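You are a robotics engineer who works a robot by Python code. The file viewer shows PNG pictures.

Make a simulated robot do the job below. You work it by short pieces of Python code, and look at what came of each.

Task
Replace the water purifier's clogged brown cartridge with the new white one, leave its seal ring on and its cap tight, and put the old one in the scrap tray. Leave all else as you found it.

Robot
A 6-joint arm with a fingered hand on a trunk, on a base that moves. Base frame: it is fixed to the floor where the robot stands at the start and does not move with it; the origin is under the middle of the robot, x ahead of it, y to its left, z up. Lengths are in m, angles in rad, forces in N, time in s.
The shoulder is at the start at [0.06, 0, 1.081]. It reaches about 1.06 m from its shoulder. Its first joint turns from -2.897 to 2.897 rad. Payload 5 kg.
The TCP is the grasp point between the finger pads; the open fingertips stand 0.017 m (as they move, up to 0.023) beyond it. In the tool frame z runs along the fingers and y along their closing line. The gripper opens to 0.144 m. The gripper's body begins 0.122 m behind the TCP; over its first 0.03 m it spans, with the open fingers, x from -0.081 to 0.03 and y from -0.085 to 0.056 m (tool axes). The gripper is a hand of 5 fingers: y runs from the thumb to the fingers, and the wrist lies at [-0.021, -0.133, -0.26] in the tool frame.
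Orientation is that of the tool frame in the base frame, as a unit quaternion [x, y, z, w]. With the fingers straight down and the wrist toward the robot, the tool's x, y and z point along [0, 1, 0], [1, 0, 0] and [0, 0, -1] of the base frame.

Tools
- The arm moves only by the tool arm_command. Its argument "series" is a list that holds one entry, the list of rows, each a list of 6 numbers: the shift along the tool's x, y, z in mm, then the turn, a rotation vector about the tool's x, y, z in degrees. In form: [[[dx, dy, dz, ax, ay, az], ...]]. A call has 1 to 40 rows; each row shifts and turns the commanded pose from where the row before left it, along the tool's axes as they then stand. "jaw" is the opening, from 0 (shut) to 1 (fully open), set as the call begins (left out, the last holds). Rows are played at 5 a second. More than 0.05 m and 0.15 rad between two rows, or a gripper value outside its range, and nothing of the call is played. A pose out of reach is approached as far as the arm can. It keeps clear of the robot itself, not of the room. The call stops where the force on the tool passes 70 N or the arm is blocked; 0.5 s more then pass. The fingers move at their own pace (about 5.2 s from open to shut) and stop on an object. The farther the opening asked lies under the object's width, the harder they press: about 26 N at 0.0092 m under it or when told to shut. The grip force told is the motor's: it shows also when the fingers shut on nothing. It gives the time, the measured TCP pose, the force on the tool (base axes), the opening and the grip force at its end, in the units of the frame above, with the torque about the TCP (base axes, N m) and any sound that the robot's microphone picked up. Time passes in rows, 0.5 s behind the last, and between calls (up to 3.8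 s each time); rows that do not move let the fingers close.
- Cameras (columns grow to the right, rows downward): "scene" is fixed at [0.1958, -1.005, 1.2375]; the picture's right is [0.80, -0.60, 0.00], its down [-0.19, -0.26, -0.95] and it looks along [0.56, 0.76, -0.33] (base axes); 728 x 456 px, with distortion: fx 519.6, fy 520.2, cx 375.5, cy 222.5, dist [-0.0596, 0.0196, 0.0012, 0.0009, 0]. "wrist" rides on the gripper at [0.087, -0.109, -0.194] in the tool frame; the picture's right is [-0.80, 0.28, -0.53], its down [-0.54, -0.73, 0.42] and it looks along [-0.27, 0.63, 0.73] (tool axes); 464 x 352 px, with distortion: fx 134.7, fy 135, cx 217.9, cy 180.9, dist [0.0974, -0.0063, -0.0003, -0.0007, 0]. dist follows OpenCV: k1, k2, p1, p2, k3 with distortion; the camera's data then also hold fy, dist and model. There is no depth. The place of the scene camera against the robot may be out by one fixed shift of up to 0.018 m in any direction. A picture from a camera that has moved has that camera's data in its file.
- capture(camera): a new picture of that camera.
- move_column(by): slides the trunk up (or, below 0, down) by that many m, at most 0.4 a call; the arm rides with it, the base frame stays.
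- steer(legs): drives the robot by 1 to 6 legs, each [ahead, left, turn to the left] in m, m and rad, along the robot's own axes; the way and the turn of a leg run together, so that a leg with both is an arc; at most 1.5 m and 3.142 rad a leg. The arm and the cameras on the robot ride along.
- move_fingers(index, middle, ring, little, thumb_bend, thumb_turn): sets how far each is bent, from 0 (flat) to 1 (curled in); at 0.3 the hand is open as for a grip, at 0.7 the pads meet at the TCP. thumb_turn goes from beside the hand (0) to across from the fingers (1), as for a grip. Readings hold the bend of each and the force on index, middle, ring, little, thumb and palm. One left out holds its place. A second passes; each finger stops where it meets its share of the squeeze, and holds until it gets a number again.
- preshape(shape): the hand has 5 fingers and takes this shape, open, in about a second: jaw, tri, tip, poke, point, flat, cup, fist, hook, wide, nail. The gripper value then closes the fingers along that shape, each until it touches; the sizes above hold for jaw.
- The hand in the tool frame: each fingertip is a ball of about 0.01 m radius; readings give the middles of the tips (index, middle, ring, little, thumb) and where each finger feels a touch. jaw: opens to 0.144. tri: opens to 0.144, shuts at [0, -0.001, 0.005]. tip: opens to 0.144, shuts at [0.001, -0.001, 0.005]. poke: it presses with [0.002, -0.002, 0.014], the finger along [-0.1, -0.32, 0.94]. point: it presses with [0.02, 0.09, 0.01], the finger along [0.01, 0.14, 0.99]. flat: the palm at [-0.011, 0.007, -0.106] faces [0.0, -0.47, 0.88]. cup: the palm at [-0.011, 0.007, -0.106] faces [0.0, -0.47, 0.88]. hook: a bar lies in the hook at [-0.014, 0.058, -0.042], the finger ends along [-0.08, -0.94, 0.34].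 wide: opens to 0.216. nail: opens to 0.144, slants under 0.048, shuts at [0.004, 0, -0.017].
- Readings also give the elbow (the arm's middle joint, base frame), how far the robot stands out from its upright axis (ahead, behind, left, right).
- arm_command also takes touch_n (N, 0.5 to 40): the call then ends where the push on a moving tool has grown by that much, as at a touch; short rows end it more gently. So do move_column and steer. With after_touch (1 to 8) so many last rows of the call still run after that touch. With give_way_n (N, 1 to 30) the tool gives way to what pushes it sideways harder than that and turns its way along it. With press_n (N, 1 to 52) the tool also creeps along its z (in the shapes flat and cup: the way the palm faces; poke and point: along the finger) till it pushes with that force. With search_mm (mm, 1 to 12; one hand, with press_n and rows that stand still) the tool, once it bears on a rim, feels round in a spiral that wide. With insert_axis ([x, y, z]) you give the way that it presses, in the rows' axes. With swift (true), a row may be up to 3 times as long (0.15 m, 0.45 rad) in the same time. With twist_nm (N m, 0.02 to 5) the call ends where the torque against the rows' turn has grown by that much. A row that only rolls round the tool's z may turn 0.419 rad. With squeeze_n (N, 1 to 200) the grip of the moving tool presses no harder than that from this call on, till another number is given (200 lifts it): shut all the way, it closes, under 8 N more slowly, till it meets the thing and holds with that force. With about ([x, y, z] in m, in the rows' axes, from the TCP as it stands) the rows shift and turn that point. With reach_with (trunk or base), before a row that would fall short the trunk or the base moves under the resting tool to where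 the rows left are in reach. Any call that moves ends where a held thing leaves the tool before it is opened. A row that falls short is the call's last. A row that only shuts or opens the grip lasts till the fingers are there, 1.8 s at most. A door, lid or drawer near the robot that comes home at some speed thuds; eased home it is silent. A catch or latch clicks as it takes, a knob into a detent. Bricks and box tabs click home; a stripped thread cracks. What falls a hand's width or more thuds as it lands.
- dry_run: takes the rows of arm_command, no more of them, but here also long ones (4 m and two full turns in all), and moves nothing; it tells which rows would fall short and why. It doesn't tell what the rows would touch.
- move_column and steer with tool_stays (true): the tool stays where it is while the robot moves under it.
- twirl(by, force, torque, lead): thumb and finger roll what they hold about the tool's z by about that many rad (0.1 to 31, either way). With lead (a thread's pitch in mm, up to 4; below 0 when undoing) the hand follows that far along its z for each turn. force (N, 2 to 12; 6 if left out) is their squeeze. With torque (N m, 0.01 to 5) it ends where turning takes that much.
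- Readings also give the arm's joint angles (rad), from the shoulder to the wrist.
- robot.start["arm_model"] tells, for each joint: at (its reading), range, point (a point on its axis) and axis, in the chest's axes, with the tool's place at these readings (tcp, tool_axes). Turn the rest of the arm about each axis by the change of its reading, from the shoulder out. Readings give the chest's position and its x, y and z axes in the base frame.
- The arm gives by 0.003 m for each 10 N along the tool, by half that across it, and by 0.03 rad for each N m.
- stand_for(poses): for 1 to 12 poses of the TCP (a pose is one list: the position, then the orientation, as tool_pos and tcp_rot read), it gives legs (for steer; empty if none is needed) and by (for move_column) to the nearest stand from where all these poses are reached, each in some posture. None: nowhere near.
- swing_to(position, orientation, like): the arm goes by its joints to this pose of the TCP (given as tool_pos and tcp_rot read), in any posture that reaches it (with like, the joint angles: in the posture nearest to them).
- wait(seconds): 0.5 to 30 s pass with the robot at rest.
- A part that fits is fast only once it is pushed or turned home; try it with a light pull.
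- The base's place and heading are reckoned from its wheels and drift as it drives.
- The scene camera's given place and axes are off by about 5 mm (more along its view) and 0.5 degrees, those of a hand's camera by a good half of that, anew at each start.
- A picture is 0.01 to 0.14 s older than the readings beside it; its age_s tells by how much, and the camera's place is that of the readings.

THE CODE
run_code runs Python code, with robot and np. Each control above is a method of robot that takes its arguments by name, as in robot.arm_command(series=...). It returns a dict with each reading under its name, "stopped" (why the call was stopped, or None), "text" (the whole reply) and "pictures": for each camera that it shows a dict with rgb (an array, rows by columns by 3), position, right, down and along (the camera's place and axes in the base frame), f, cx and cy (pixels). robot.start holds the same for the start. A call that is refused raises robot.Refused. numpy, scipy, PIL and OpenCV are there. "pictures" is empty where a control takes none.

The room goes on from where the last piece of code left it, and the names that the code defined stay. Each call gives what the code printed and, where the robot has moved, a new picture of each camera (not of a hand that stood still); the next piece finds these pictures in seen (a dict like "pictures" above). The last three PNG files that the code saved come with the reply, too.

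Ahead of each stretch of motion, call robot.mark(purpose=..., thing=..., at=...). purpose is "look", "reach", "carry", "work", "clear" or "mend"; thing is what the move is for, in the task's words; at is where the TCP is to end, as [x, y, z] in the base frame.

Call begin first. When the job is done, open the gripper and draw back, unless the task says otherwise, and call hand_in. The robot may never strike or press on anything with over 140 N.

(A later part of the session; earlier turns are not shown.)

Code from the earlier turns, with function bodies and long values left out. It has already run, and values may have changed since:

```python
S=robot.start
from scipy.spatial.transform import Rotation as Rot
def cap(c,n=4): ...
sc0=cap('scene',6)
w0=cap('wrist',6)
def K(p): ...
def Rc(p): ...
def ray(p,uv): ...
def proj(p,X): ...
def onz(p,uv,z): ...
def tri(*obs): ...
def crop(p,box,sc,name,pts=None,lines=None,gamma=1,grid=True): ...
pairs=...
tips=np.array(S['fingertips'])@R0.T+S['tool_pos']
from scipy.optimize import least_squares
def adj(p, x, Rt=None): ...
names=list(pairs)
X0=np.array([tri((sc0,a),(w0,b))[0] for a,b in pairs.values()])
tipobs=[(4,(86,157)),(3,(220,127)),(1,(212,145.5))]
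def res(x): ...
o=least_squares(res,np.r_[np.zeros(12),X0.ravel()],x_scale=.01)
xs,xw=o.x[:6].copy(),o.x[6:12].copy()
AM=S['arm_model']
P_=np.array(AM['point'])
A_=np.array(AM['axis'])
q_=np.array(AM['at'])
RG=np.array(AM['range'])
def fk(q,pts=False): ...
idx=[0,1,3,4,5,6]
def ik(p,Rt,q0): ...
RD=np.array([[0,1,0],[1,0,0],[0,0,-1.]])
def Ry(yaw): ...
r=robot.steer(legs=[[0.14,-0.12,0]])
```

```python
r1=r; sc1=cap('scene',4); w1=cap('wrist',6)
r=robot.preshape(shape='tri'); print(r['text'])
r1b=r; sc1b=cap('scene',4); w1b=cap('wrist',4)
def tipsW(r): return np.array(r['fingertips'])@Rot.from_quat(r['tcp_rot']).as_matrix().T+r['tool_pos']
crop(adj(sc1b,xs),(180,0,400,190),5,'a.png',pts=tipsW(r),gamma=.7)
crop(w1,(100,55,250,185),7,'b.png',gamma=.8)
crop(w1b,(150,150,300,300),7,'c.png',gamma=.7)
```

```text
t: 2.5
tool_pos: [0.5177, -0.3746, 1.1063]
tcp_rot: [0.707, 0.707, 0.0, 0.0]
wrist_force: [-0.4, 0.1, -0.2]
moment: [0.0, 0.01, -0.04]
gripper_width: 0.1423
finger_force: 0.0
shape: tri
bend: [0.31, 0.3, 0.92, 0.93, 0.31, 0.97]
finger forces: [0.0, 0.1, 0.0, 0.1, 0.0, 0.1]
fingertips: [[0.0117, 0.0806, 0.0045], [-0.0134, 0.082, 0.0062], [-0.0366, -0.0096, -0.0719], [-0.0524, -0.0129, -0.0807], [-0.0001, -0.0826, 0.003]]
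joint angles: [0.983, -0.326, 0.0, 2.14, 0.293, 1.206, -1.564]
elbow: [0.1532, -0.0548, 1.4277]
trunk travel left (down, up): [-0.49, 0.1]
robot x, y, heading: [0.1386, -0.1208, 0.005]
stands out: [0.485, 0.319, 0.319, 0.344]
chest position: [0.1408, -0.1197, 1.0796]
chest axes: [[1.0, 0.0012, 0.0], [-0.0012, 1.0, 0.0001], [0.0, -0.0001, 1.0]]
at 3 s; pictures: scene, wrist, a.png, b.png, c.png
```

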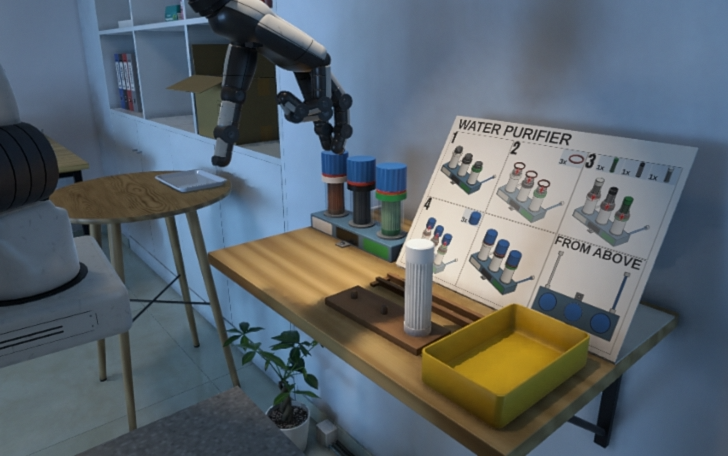

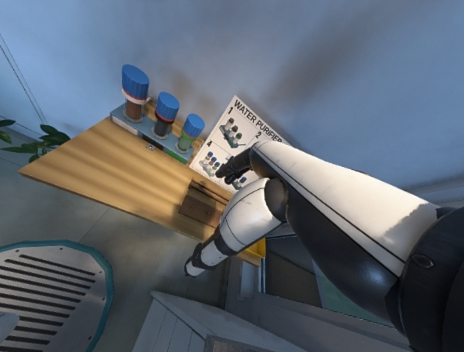

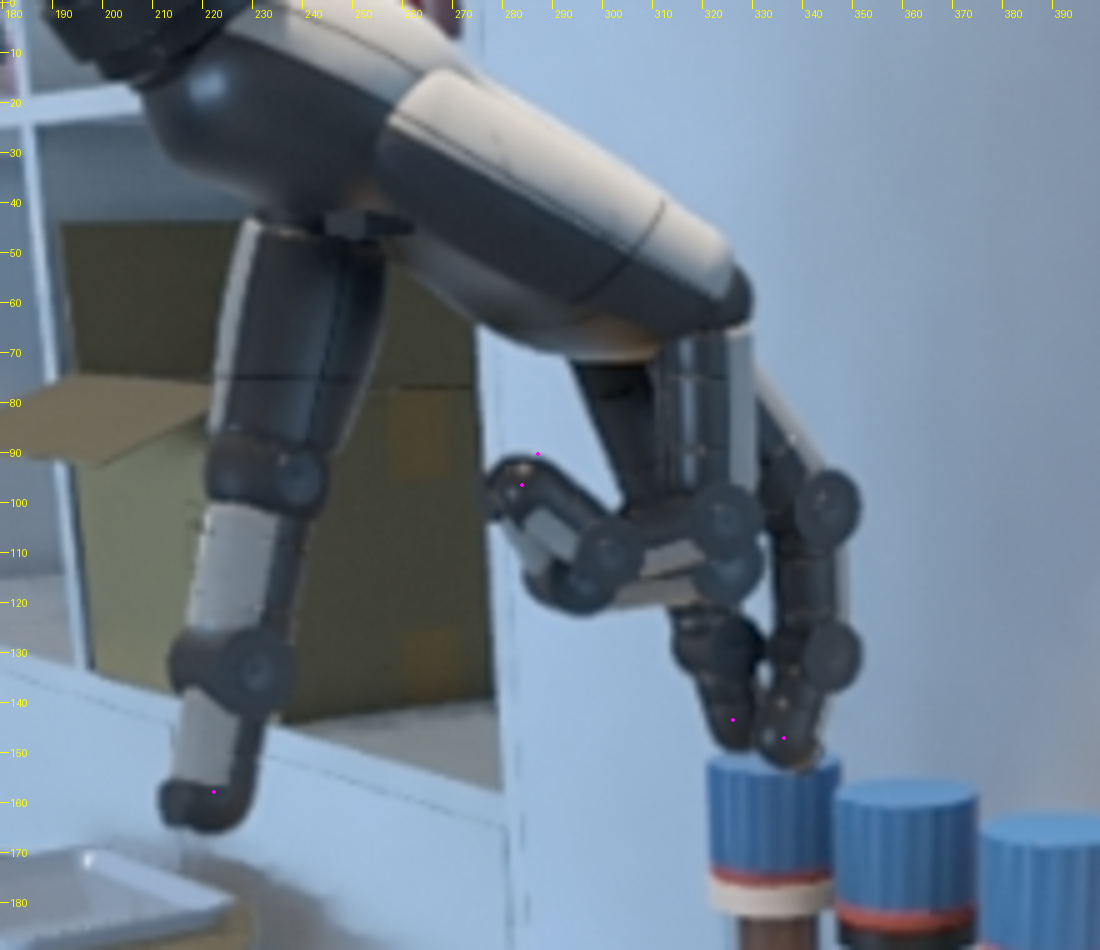

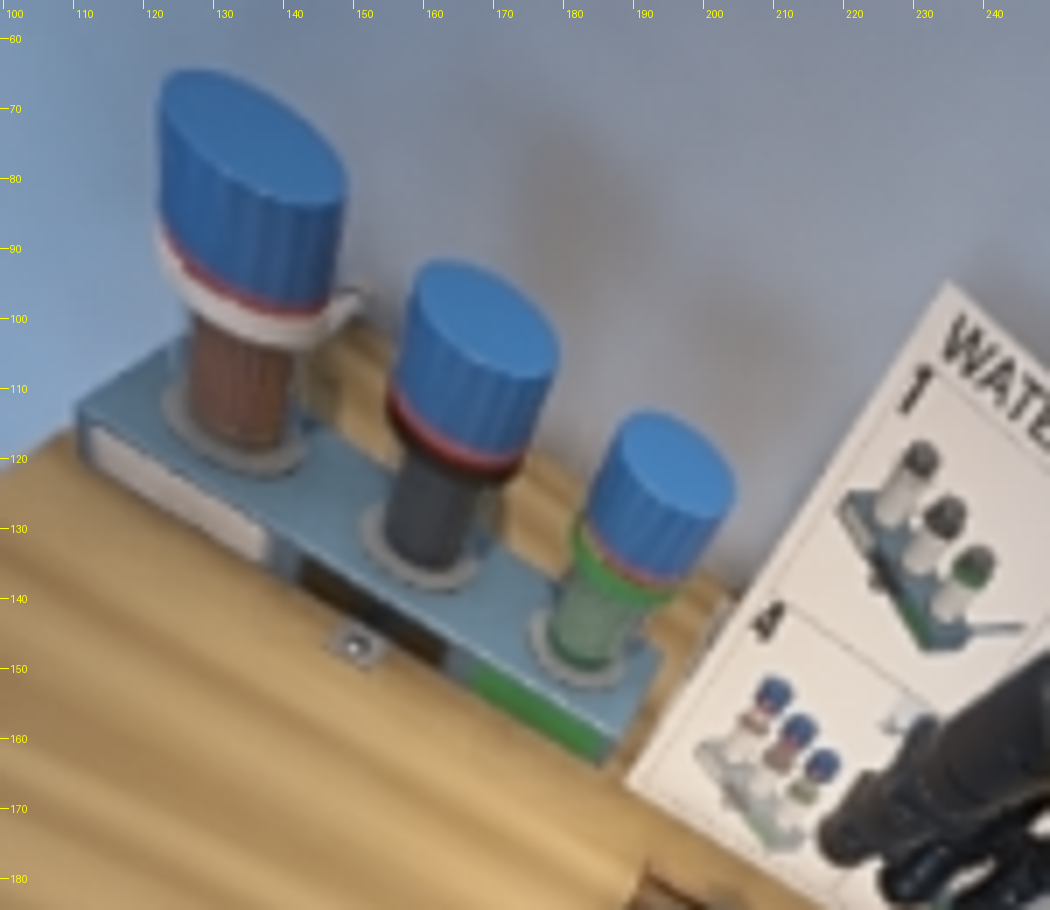

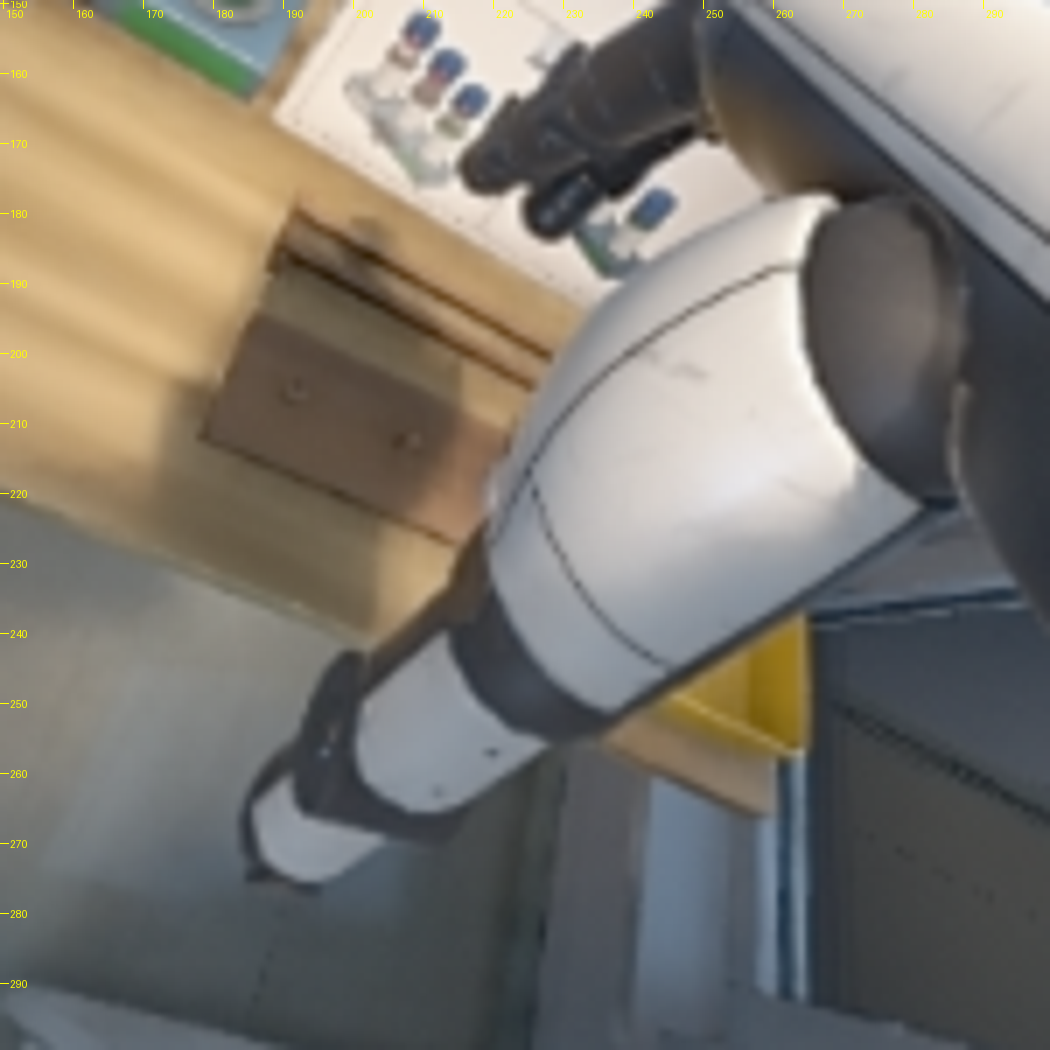

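```python
from scipy.spatial.transform import Slerp
from scipy.interpolate import PchipInterpolator
LOG=[]
def pose(r): return np.array(r['tool_pos']),Rot.from_quat(r['tcp_rot']).as_matrix()
CP=(np.array(r1['tool_pos'])+np.array(r1b['tool_pos']))/2; CR=RD.copy()
def rows_from(poses,p=None,R=None):
    p=CP if p is None else p; R=CR if R is None else R; rows=[]
    for p2,R2 in poses:
        rows.append([float(v) for v in np.r_[R.T@(p2-p)*1000,np.degrees(Rot.from_matrix(R.T@R2).as_rotvec())]]); p,R=p2,R2
    return rows
def path(wps,step=.03,astep=7.5,blend=.04,ease=True):
    # wps: list of (pos,R); corners are rounded
    P=[CP]+[np.array(w[0],float) for w in wps]; Rs=[CR]+[w[1] for w in wps]
    c=[max(np.linalg.norm(P[i+1]-P[i])/step,np.degrees(Rot.from_matrix(Rs[i].T@Rs[i+1]).magnitude())/astep,1e-3) for i in range(len(wps))]
    T=np.r_[0,np.cumsum(c)]; sl=Slerp(T,Rot.from_matrix(np.array(Rs))); P=np.array(P)
    lin=lambda t:np.array([np.interp(t,T,P[:,k]) for k in range(3)])
    def at(t):
        for i in range(1,len(T)-1):
            b=min(blend/step,c[i-1]/2,c[i]/2)
            if abs(t-T[i])<b:
                u=(t-T[i]+b)/(2*b); return (1-u)**2*lin(T[i]-b)+2*u*(1-u)*P[i]+u*u*lin(T[i]+b)
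        return lin(t)
    n=1
    while True:
        w=np.ones(n)
        if ease: w=np.minimum(w,np.minimum((np.arange(n)+1)*.4,(n-np.arange(n))*.35))
        if w.sum()>=T[-1]-1e-9: break
        n+=1
    ts=np.minimum(np.cumsum(w)/w.sum()*T[-1],T[-1])
    return [(at(t),sl(t).as_matrix()) for t in ts]
def yawof(R): return np.degrees(np.arctan2(R[1,1],R[0,1]))
def show(r):
    p,R=pose(r)
    print('stop',r['stopped'],'t',r['t'],'p',p,'cmd',CP,'yaw %.1f'%yawof(R),'z',R[:,2])
    skip=('stopped','text','t','tool_pos','tcp_rot','pictures','elbow','robot x, y, heading','stands out','chest axes','shape','chest position')
    print({k:v for k,v in r.items() if k not in skip})
def play(poses,**kw):
    global CP,CR
    rows=rows_from(poses)
    r=robot.arm_command(series=[rows],**kw)
    if r['stopped'] or any(k in kw for k in('press_n','give_way_n')): CP,CR=pose(r)
    else: CP,CR=poses[-1][0].copy(),poses[-1][1].copy()
    LOG.append((CP.copy(),CR.copy(),r)); show(r); return r
def hold(n): return [(CP.copy(),CR.copy())]*n
ps=path([([0.76,-0.10,1.10],Ry(-55)),([0.802,-0.061,1.06],Ry(-65))])
print(len(ps)); print(robot.dry_run(series=[rows_from(ps)])['text'])
q=np.array(r['joint angles'])
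for p_,R_ in ps:
    q,e=ik(p_-np.array(r['chest position']),R_,q); print(q.round(2),round(e,4))
```

```text
17
would fall short: row 4, 5, 6, 7, 8, 9, 10, 11, 12, 13, 14, 15, 16, 17 (row 4: the arm would meet the robot's body; short by 0.007 m and 0.017 rad; another posture of the arm reaches the last pose; with reach_with the robot looks for a place from which the rows are in reach)
fingertips at the last pose, as now bent (base frame): [[0.847, -0.129, 1.056], [0.825, -0.14, 1.055], [0.765, -0.067, 1.133], [0.749, -0.071, 1.143], [0.767, 0.015, 1.058]]
[ 0.94 -0.35  0.    2.16  0.29  1.17 -1.48] 0.0
[ 0.86 -0.38  0.    2.18  0.26  1.08 -1.31] 0.0
[ 0.75 -0.41  0.    2.21  0.2   0.98 -1.06] 0.0
[ 0.62 -0.42  0.    2.22  0.1   0.89 -0.79] 0.0
[ 0.5  -0.42  0.    2.22 -0.05  0.83 -0.49] 0.0
[ 0.38 -0.4   0.    2.21 -0.22  0.81 -0.19] 0.0
[ 0.26 -0.37  0.    2.18 -0.4   0.82  0.1 ] 0.0
[ 0.15 -0.32  0.    2.15 -0.57  0.86  0.35] 0.0
[ 0.06 -0.27  0.    2.1  -0.71  0.93  0.56] 0.0
[-0.03 -0.2   0.    2.04 -0.82  1.01  0.72] 0.0
[-0.1  -0.12  0.    1.97 -0.9   1.1   0.85] 0.0
[-0.16 -0.04  0.    1.89 -0.97  1.19  0.95] 0.0
[-0.22  0.04  0.    1.8  -1.02  1.29  1.02] 0.0
[-0.26  0.13  0.    1.71 -1.06  1.37  1.09] 0.0
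[-0.29  0.22  0.    1.64 -1.09  1.43  1.16] 0.0
[-0.31  0.29  0.    1.58 -1.11  1.47  1.2 ] 0.0
[-0.31  0.32  0.    1.55 -1.11  1.5   1.22] 0.0
at 3 s; pictures: scene, wrist
```

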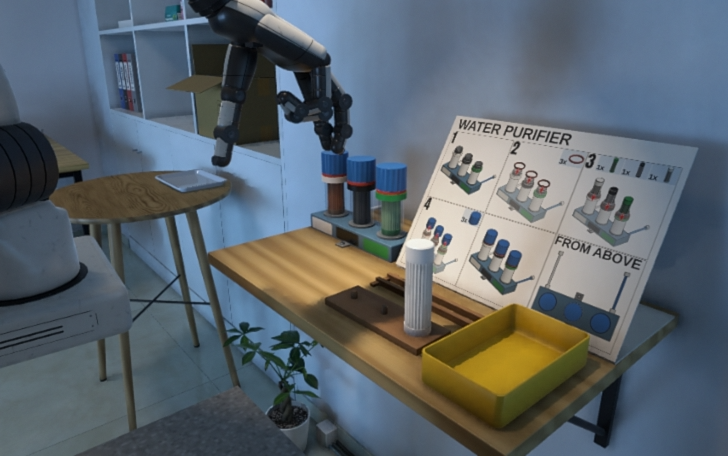

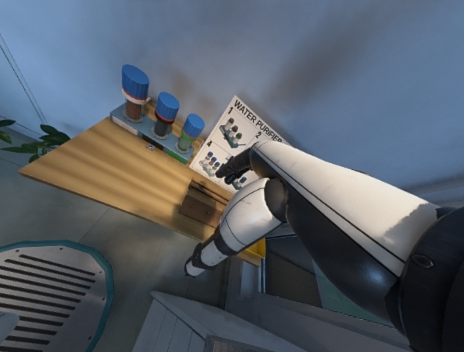

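```python
def ok(ps):
    t=robot.dry_run(series=[rows_from(ps)])['text']; print(len(ps),t.split('\n')[0]); return 'would fall short' not in t
ps=path([([0.67,-0.28,1.10],Ry(-28)),([0.802,-0.061,1.065],Ry(-65))],blend=.1)
if ok(ps):
    robot.mark(purpose='reach',thing="the purifier's cap",at=[0.802,-0.061,1.065])
    r=play(ps,jaw=0.54)
    r2=r; sc2=cap('scene',4); w2=cap('wrist',6)
    crop(adj(sc2,xs),(260,20,420,220),5,'a.png',pts=tipsW(r),gamma=.7)
    crop(adj(w2,xw),(110,130,290,310),6,'b.png',pts=tipsW(r),gamma=.7)
```

```text
17 every row is in reach
stop None t 7.2 p [ 0.8024 -0.0592  1.0657] cmd [ 0.802 -0.061  1.065] yaw -64.7 z [-0.0011 -0.0043 -1.    ]
{'wrist_force': [0.6, 0.4, 0.8], 'moment': [0.01, 0.03, -0.04], 'gripper_width': 0.0773, 'finger_force': 0.0, 'bend': [0.48, 0.48, 0.95, 0.96, 0.49, 1.0], 'finger forces': [0.1, 0.0, 0.0, 0.0, 0.1, 0.0], 'fingertips': [[0.0114, 0.0494, 0.0055], [-0.0131, 0.0484, 0.0062], [-0.0354, -0.0107, -0.0777], [-0.0517, -0.0119, -0.088], [0.0001, -0.0498, 0.0034]], 'joint angles': [-0.312, 0.314, 0.0, 1.545, -1.117, 1.504, 1.211], "joints allow a turn about the tool's z of": [1.047, -3.142], 'trunk travel left (down, up)': [-0.49, 0.1]}
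at 7 s; pictures: scene, wrist, a.png, b.png
```

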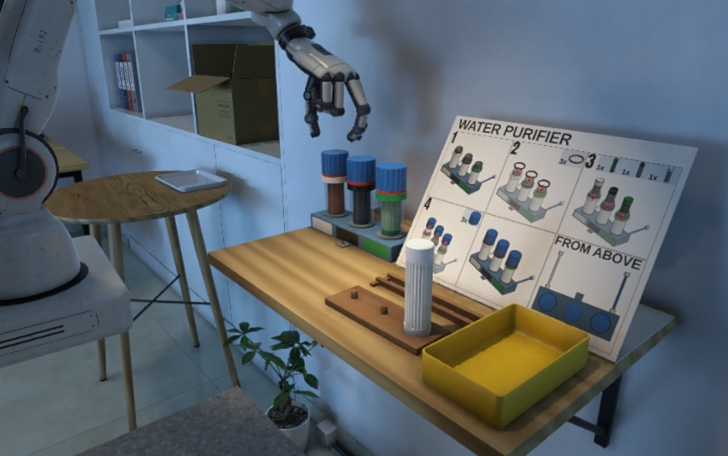

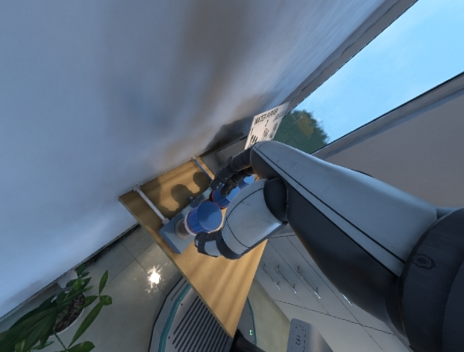

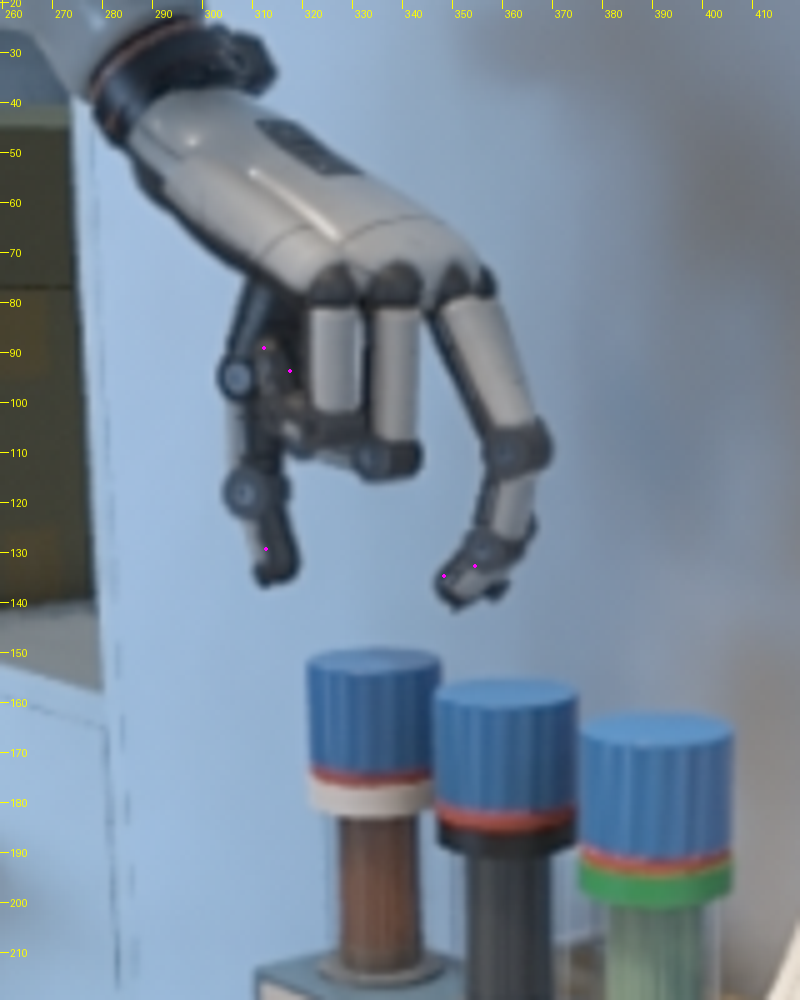

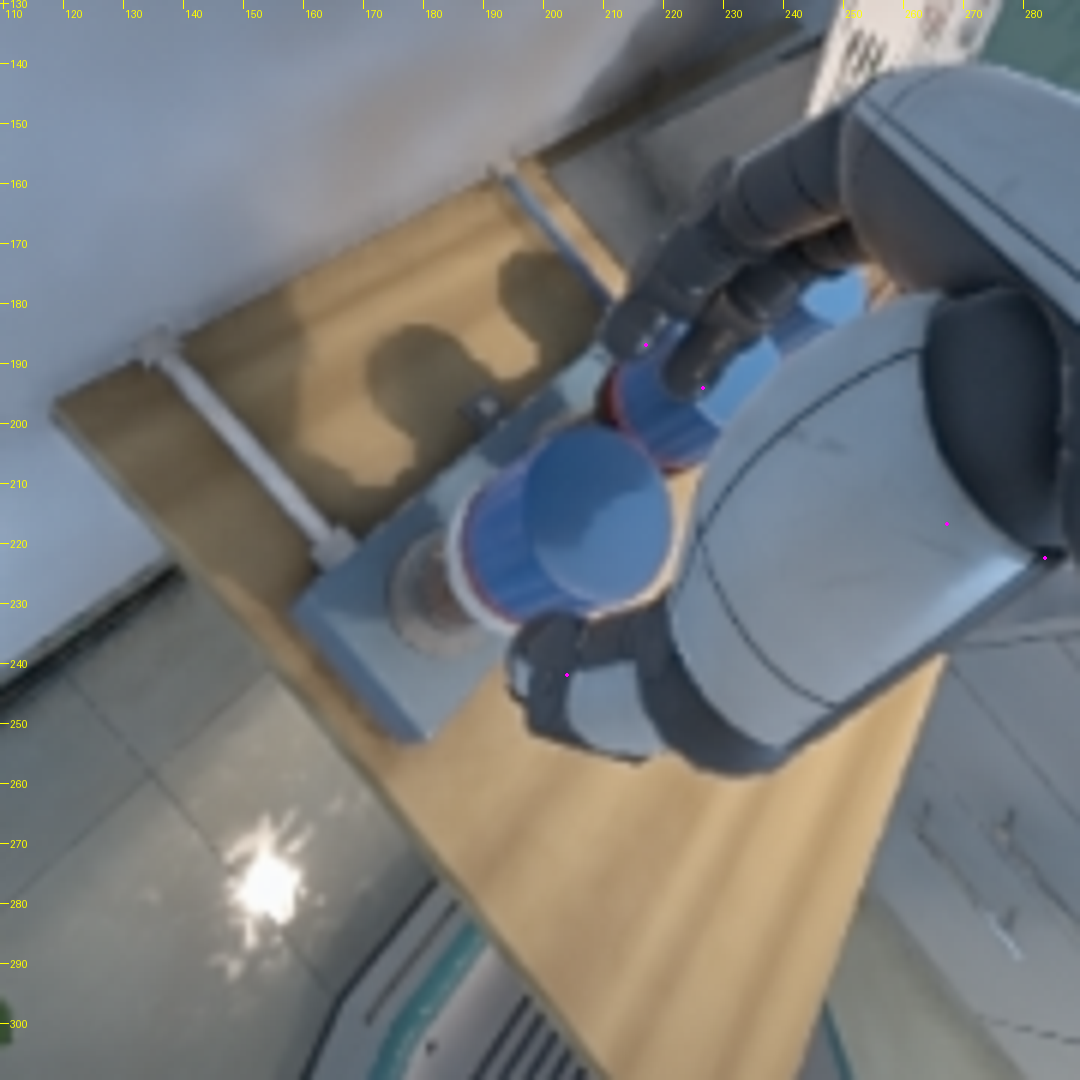

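```python
crop(w2,(175,170,245,260),11,'a.png',gamma=.7)
crop(sc2,(295,100,385,190),11,'b.png',gamma=.7)
crop(w1,(10,100,280,300),4,'c.png',gamma=.7)
for w_,r_ in((w0,S),(w1,r1),(w1b,r1b),(w2,r2)):
    p,R=pose(r_); print(R.T@(w_['position']-p),(Rc(w_)@R).ravel())
```

```text
[ 0.0874 -0.1093 -0.1932] [-0.7961  0.2839 -0.5345 -0.5427 -0.7258  0.4228 -0.2679  0.6266  0.7319]
[ 0.0859 -0.1098 -0.1926] [-0.7954  0.2852 -0.5348 -0.5442 -0.7249  0.4225 -0.2672  0.6271  0.7317]
[ 0.0871 -0.1102 -0.1933] [-0.7953  0.2841 -0.5355 -0.5436 -0.7254  0.4224 -0.2684  0.627   0.7313]
[ 0.0854 -0.1098 -0.1916] [-0.7957  0.2864 -0.5337 -0.5443 -0.7247  0.4227 -0.2656  0.6268  0.7324]
at 7 s; pictures: a.png, b.png, c.png
```

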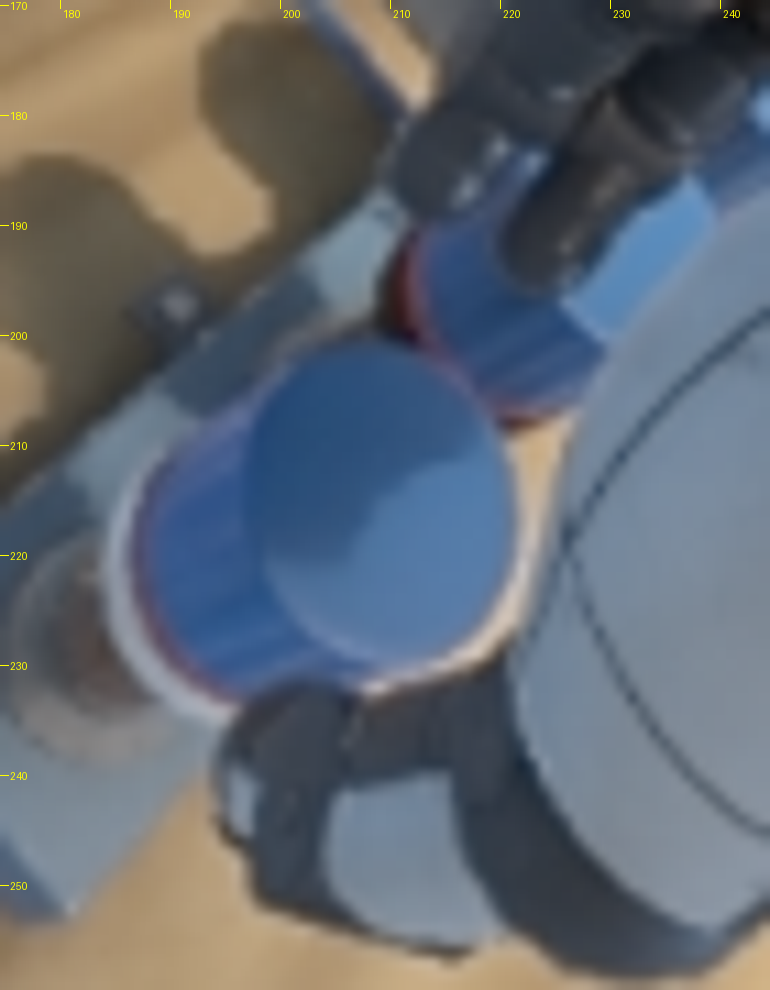

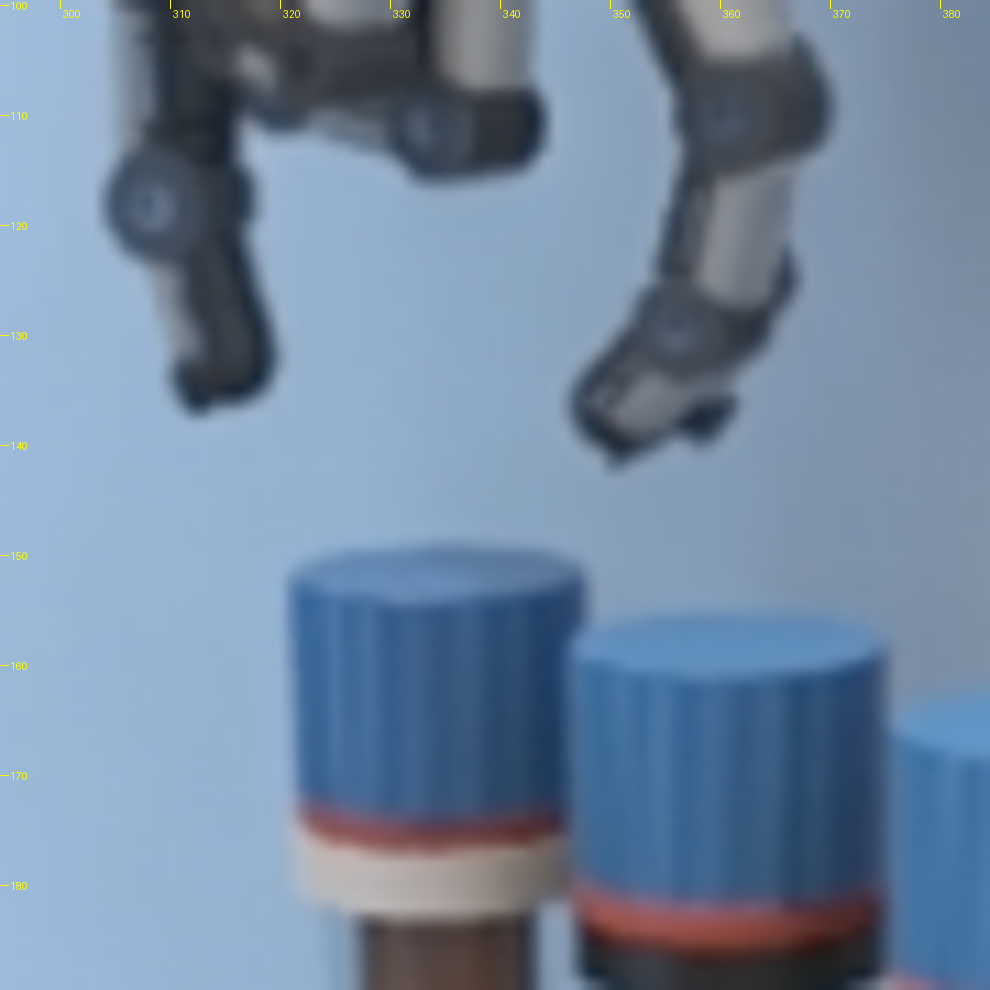

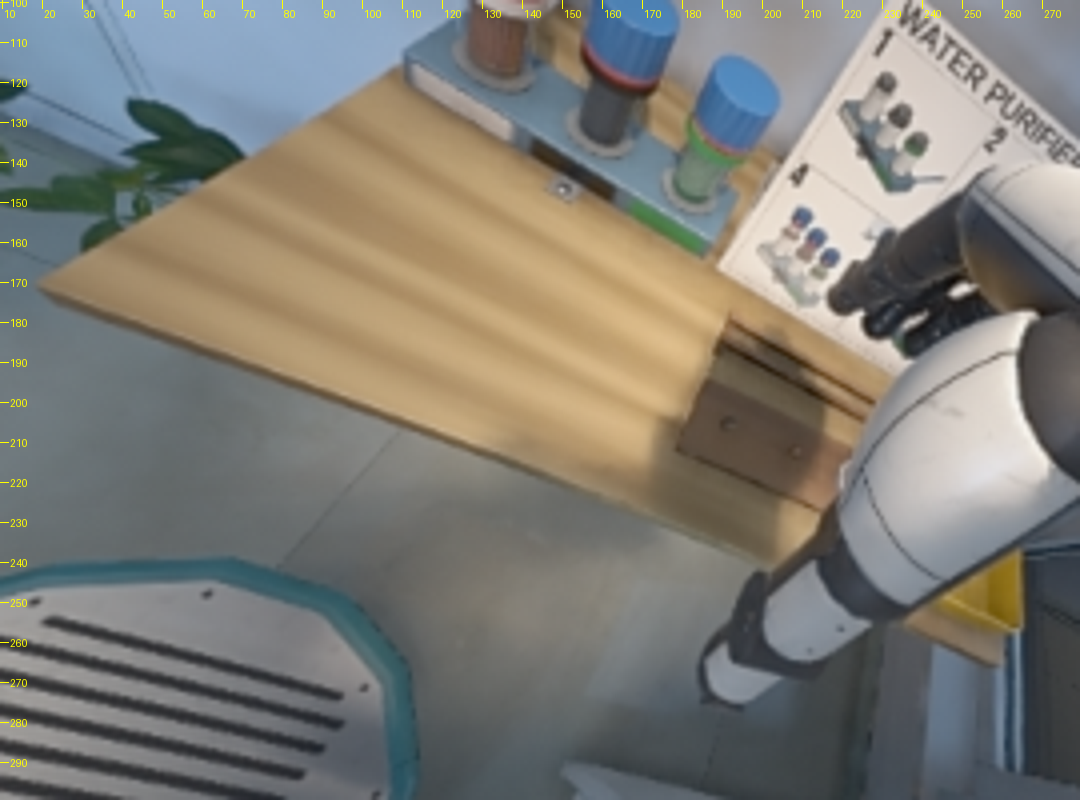

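```python
def circ(c,rad,n=48,R=np.eye(3)):
    t=np.linspace(0,2*np.pi,n+1); return np.array(c)+np.c_[rad*np.cos(t),rad*np.sin(t),0*t]@R.T
VW={'w0':w0,'w1':w1,'w2':w2}
OBS=[]
for k,(a,b) in pairs.items(): OBS+= [('s',k,a,.5),('w0',k,b,.6)]
OBS+=[('w1','cap1',(135.7,74.2),.4),('w1','cap2',(169,100.2),.4),('w1','cap3',(196,120.8),.4),('w1','screw',(150.3,146.7),.4),('w1','tabcorner',(18.5,171),.8),('w1','signTL',(235,94.5),.5),('w1','peg1',(191.3,205.2),.6),('w1','peg2',(208.5,212),.6),('s','peg2',(383.3,306.5),.6),('w1','baseFL',(110.5,112.2),.6),('w1','baseFRb',(185.5,164.3),.7),('w1','rackFL',(178.6,212),.7),('w1','cab',(149.8,290.5),1),('w1','trayFR',(263.8,256.5),.8),
('w2','cap1',(208.9,215.1),.3),('w2','baseFL',(181,252.6),.6)]
OBS=[o_ for o_ in OBS if not(o_[0]=='w1' and o_[1]=='cab')]
RAD={'cap1':.029,'cap2':.029,'cap3':.029}
TIPS=[('s',tipsW(r2)[1],(350.9,136.2),.8),('s',tipsW(r2)[4],(315.2,131.9),.8),('s',tipsW(r2)[0],(357,134.8),1.2),
('s',tipsW(r1b)[4],(222.5,158.5),1.2),('s',tipsW(r1b)[1],(337.2,147),1),('s',tipsW(r1b)[0],(326.5,144),1),
('w2',tipsW(r2)[0],(214.6,185.5),1),('w2',tipsW(r2)[1],(224,192),1)]
def BA(verbose=True):
    global xs,xw,PT,VA,SC
    nm=sorted({o_[1] for o_ in OBS}); vs=list(VW)
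    def cams(x):
        C={'s':adj(sc0,x[:6])}
        for i,v in enumerate(vs): C[v]=adj(VW[v],x[6:12]+x[12+6*i:18+6*i])
        return C
    n0=12+6*len(vs); x0=np.r_[xs,xw,np.zeros(6*len(vs))]; C=cams(x0)
    X0=[tri(*[(C[o_[0]],o_[2]) for o_ in OBS if o_[1]==k])[0] for k in nm]
    def pr(c,k,X):
        if k in RAD: u=proj(c,circ(X,RAD[k],96)); return (u.min(0)+u.max(0))/2
        return proj(c,X)[0]
    def res(x,rep=False):
        C=cams(x);X=dict(zip(nm,x[n0:].reshape(-1,3)))
        r=[(pr(C[v],k,X[k])-uv)/s for v,k,uv,s in OBS]+[(proj(C[v],P)[0]-uv)/s for v,P,uv,s in TIPS]
        if rep:
            for o_,e in zip(OBS+TIPS,r):
                if np.abs(e).max()>1.3: print('  res',o_[0],o_[1],e*o_[3])
        r+=[x[:3]/.01,x[3:6]/.006,x[6:9]/.003,x[9:12]/.004]
        for i,v in enumerate(vs): r+=[x[12+6*i:15+6*i]/(.003 if v=='w0' else .0008),x[15+6*i:18+6*i]/(.005 if v=='w0' else .002)]
        r+=[np.array([X['cap1'][2]-X['cap2'][2],X['cap1'][2]-X['cap3'][2]])/.0005]
        return np.concatenate(r)
    o=least_squares(res,np.r_[x0,np.ravel(X0)],x_scale=.01,loss='soft_l1',f_scale=2)
    xs,xw=o.x[:6],o.x[6:12];PT=dict(zip(nm,o.x[n0:].reshape(-1,3)));VA=cams(o.x);SC=VA['s']
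    print('cost',o.cost,xs,xw);res(o.x,True)
    sd=np.sqrt(np.diag(np.linalg.inv(o.jac.T@o.jac)))[n0:].reshape(-1,3)
    if verbose:
        for k,s_ in zip(nm,sd): print(k,PT[k],s_)
BA()
print('table back left',onz(VA['w2'],(118.5,196.5),0.84), onz(SC,(677,315),.84))
c=PT['cap1']
L=[circ(c,.029),circ(c-[0,0,.047],.029),circ(PT['cap2'],.029)]
crop(VA['w2'],(175,170,245,260),11,'a.png',gamma=.7,lines=L,pts=tipsW(r2))
crop(adj(sc2,xs),(295,100,385,190),11,'b.png',gamma=.7,lines=L,pts=tipsW(r2))
crop(VA['w1'],(100,55,200,145),10,'c.png',gamma=.7,lines=L)
```

```text
cost 17.105602629768967 [ 0.0084  0.0016  0.0001 -0.007  -0.0026 -0.0005] [ 0.0054  0.0005  0.0021  0.0008 -0.0019  0.    ]
  res w0 cab [ 0.8302 -1.4208]
baseFL [ 0.7505 -0.0326  0.8831] [0.0015 0.0017 0.0016]
baseFRb [ 0.7696 -0.3     0.8511] [0.0024 0.0024 0.0021]
cab [ 0.3629 -0.5484  0.8955] [0.0019 0.0033 0.0024]
cap1 [ 0.7927 -0.0734  1.0243] [0.0011 0.0014 0.001 ]
cap2 [ 0.7986 -0.1631  1.0243] [0.0016 0.0015 0.0011]
cap3 [ 0.8054 -0.2525  1.0242] [0.0017 0.0015 0.0011]
peg1 [ 0.6212 -0.3925  0.868 ] [0.0017 0.002  0.0018]
peg2 [ 0.6282 -0.461   0.8695] [0.0021 0.0024 0.0021]
rackBL [ 0.6501 -0.3609  0.8606] [0.0022 0.0027 0.0021]
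rackFL [ 0.582  -0.3676  0.8597] [0.0017 0.0021 0.0019]
screw [ 0.7482 -0.1656  0.8533] [0.002  0.002  0.0019]
signTL [ 0.9196 -0.3072  1.1149] [0.0024 0.0017 0.0015]
tabcorner [ 0.5095 -0.0363  0.8467] [0.0019 0.0025 0.0023]
trayFR [ 0.5797 -0.7231  0.8911] [0.0022 0.0029 0.0023]
table back left [ 0.9583 -0.006   0.84  ] [ 1.0145 -0.7208  0.84  ]
at 7 s; pictures: a.png, b.png, c.png
```

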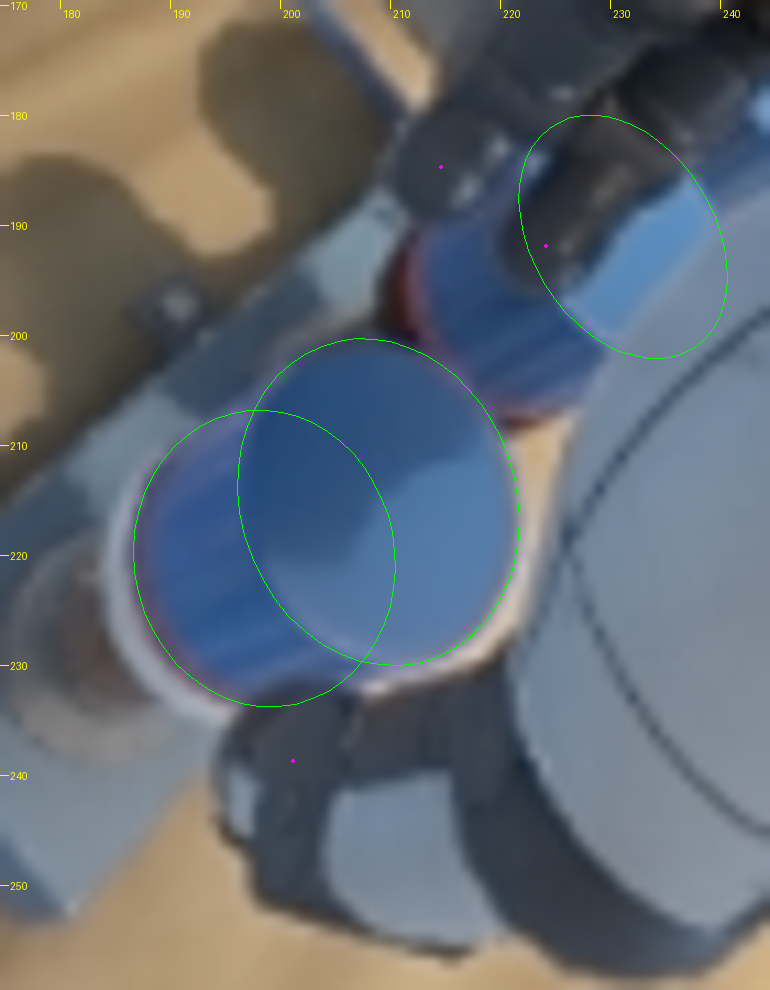

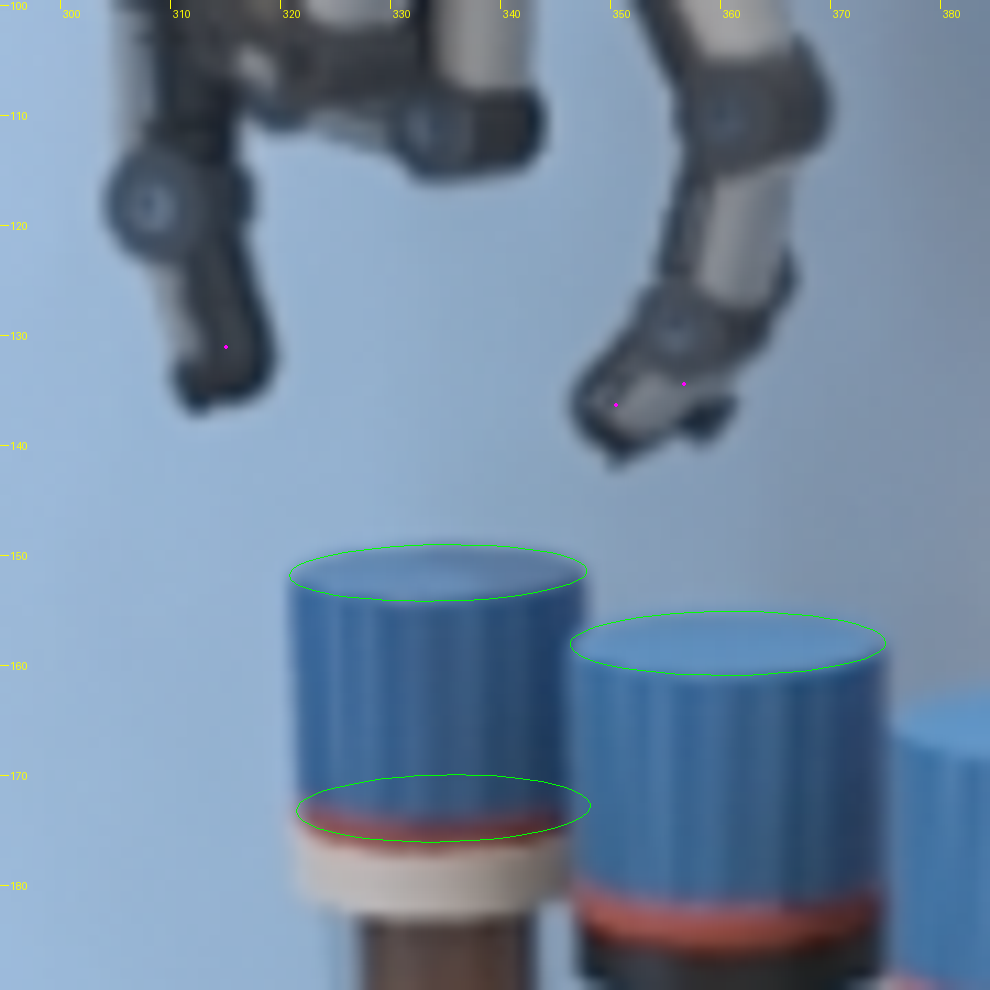

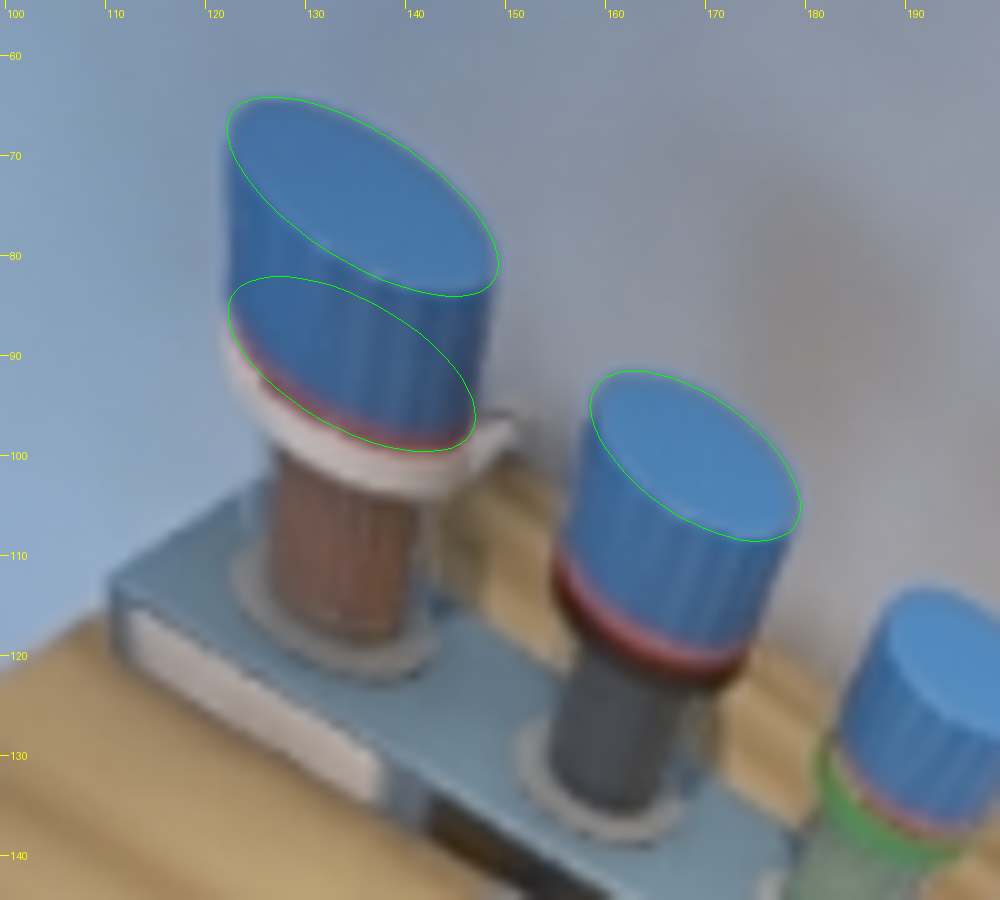

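```python
def intool(cam,uv,r,xt):
    p,R=pose(r);o,d=ray(cam,uv);o=R.T@(o-p);d=R.T@d; return o+d*(xt-o[0])/d[0]
dipM=intool(SC,(358.7,129.2),r2,-.0145); dipI=intool(SC,(362,126),r2,.0105); ipT=intool(SC,(311,118),r2,0)
print(dipM,dipI,ipT, intool(SC,(350.9,136.2),r2,-.0131))
print('open', intool(SC,(343,130.5),r1b,-.0145),intool(SC,(323,129),r1b,.0105),intool(SC,(226,133),r1b,0))
c1=PT['cap1'].copy();c2=PT['cap2'].copy()
def dcyl(P,c,rad=.028):
    dr=np.maximum(np.linalg.norm(P[:,:2]-c[:2],axis=1)-rad,0);dz=np.maximum(P[:,2]-c[2],0);return np.hypot(dr,dz)
for dep in(.008,.012):
  for yaw in(-65,-55,-50,-45,-40,-35):
    o_=[]
    for ty in (.036,.044,.049):
        t=np.linspace(0,1,20)[:,None]; seg=np.array([-.0131,ty,.0062])+t*np.array([-.001,.024,-.017])
        o_.append(dcyl(seg@Ry(yaw).T+c1-[0,0,dep],c2).min()-.01)
    print(dep,yaw,np.array(o_))
```

```text
[-0.0145  0.0693 -0.0103] [ 0.0105  0.0631 -0.0134] [ 0.     -0.0593 -0.0247] [-0.0131  0.0495  0.0058]
open [-0.0145  0.0914 -0.0178] [ 0.0105  0.0734 -0.0187] [ 0.     -0.0756 -0.0286]
0.008 -65 [-0.0065 -0.01   -0.01  ]
0.008 -55 [-0.0009 -0.0036 -0.0047]
0.008 -50 [0.0033 0.0016 0.0012]
0.008 -45 [0.008  0.0073 0.0073]
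0.008 -40 [0.013  0.013  0.0132]
0.008 -35 [0.0181 0.0184 0.0186]
0.012 -65 [-0.0079 -0.01   -0.01  ]
0.012 -55 [-0.0014 -0.0043 -0.0053]
0.012 -50 [0.003  0.0013 0.001 ]
0.012 -45 [0.0078 0.0072 0.0073]
0.012 -40 [0.0129 0.013  0.0132]
0.012 -35 [0.0181 0.0184 0.0186]
at 7 s; pictures: none, as the robot has not moved
```

```python
AX=c1[:2].copy()
robot.mark(purpose='reach',thing="the purifier's cap",at=[AX[0],AX[1],1.012])
CP=(CP*2+np.array(r2['tool_pos']))/3
ps=path([([*AX,1.048],Ry(-45)),([*AX,1.012],Ry(-45))],step=.012,blend=.006)
r=play(ps,jaw=0.5)
r3=r; w3=cap('wrist',4); sc3=cap('scene',4)
if not r['stopped'] and max(r['finger forces'])<1:
    r=play(hold(4),jaw=0.0)
    print(r['text'])
r4=r; w4=cap('wrist',4); sc4=cap('scene',4)
L=[circ(c1,.028),circ(c1-[0,0,.044],.028)]
crop(adj(w4,xw),(175,160,255,260),10,'a.png',gamma=.7,lines=L,pts=tipsW(r))
crop(adj(sc4,xs),(290,100,385,200),10,'b.png',gamma=.7,lines=L,pts=tipsW(r))
```

```text
stop None t 9.1 p [ 0.7928 -0.0728  1.0123] cmd [ 0.7927 -0.0734  1.012 ] yaw -44.8 z [-0.0026  0.0011 -1.    ]
{'wrist_force': [0.4, 0.8, 0.1], 'moment': [0.01, 0.02, -0.02], 'gripper_width': 0.0723, 'finger_force': 0.1, 'bend': [0.5, 0.5, 0.95, 0.96, 0.5, 1.0], 'finger forces': [0.0, 0.1, 0.1, 0.0, 0.0, 0.0], 'fingertips': [[0.0119, 0.047, 0.006], [-0.0127, 0.0463, 0.0056], [-0.0354, -0.0107, -0.0777], [-0.051, -0.0126, -0.087], [-0.0005, -0.0466, 0.0045]], 'joint angles': [-0.251, 0.211, 0.0, 1.813, -1.005, 1.049, 1.157], "joints allow a turn about the tool's z of": [1.745, -0.698], 'trunk travel left (down, up)': [-0.49, 0.1]}
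stop None t 11.2 p [ 0.7933 -0.0731  1.0121] cmd [ 0.7927 -0.0734  1.012 ] yaw -45.0 z [-0.0008  0.0018 -1.    ]
{'wrist_force': [0.9, -0.9, 0.1], 'mean force': [0.46, -0.61, -0.09], 'moment': [0.01, -0.01, -0.02], 'gripper_width': 0.0477, 'finger_force': 26.0, 'bend': [0.57, 0.57, 1.0, 1.0, 0.56, 1.0], 'finger forces': [12.9, 11.7, 0.0, 0.1, 23.3, 0.1], 'fingertips': [[0.0117, 0.0328, 0.0065], [-0.0131, 0.034, 0.0042], [-0.0349, -0.0091, -0.0899], [-0.0514, -0.0094, -0.0987], [0.0, -0.0368, 0.005]], 'touch': [[0.0095, 0.0264, 0.0062], [-0.0098, 0.0274, 0.0056], None, None, [-0.0004, -0.0279, 0.0043]], 'joint angles': [-0.251, 0.213, 0.0, 1.812, -1.005, 1.047, 1.157], "joints allow a turn about the tool's z of": [1.745, -0.698], 'trunk travel left (down, up)': [-0.49, 0.1]}
t: 11.2
tool_pos: [0.7933, -0.0731, 1.0121]
tcp_rot: [0.924, 0.383, 0.0, -0.001]
wrist_force: [0.9, -0.9, 0.1]
mean force: [0.46, -0.61, -0.09]
moment: [0.01, -0.01, -0.02]
gripper_width: 0.0477
finger_force: 26.0
shape: tri
bend: [0.57, 0.57, 1.0, 1.0, 0.56, 1.0]
finger forces: [12.9, 11.7, 0.0, 0.1, 23.3, 0.1]
fingertips: [[0.0117, 0.0328, 0.0065], [-0.0131, 0.034, 0.0042], [-0.0349, -0.0091, -0.0899], [-0.0514, -0.0094, -0.0987], [0.0, -0.0368, 0.005]]
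touch: [[0.0095, 0.0264, 0.0062], [-0.0098, 0.0274, 0.0056], -, -, [-0.0004, -0.0279, 0.0043]]
joint angles: [-0.251, 0.213, 0.0, 1.812, -1.005, 1.047, 1.157]
elbow: [0.3075, -0.0909, 1.4189]
joints allow a turn about the tool's z of: [1.745, -0.698]
trunk travel left (down, up): [-0.49, 0.1]
robot x, y, heading: [0.1386, -0.1208, 0.005]
stands out: [0.722, 0.319, 0.319, 0.319]
chest position: [0.1414, -0.1185, 1.0805]
chest axes: [[1.0, 0.0012, -0.0011], [-0.0012, 1.0, -0.0006], [0.0011, 0.0006, 1.0]]
at 11 s; pictures: scene, wrist, a.png, b.png
```

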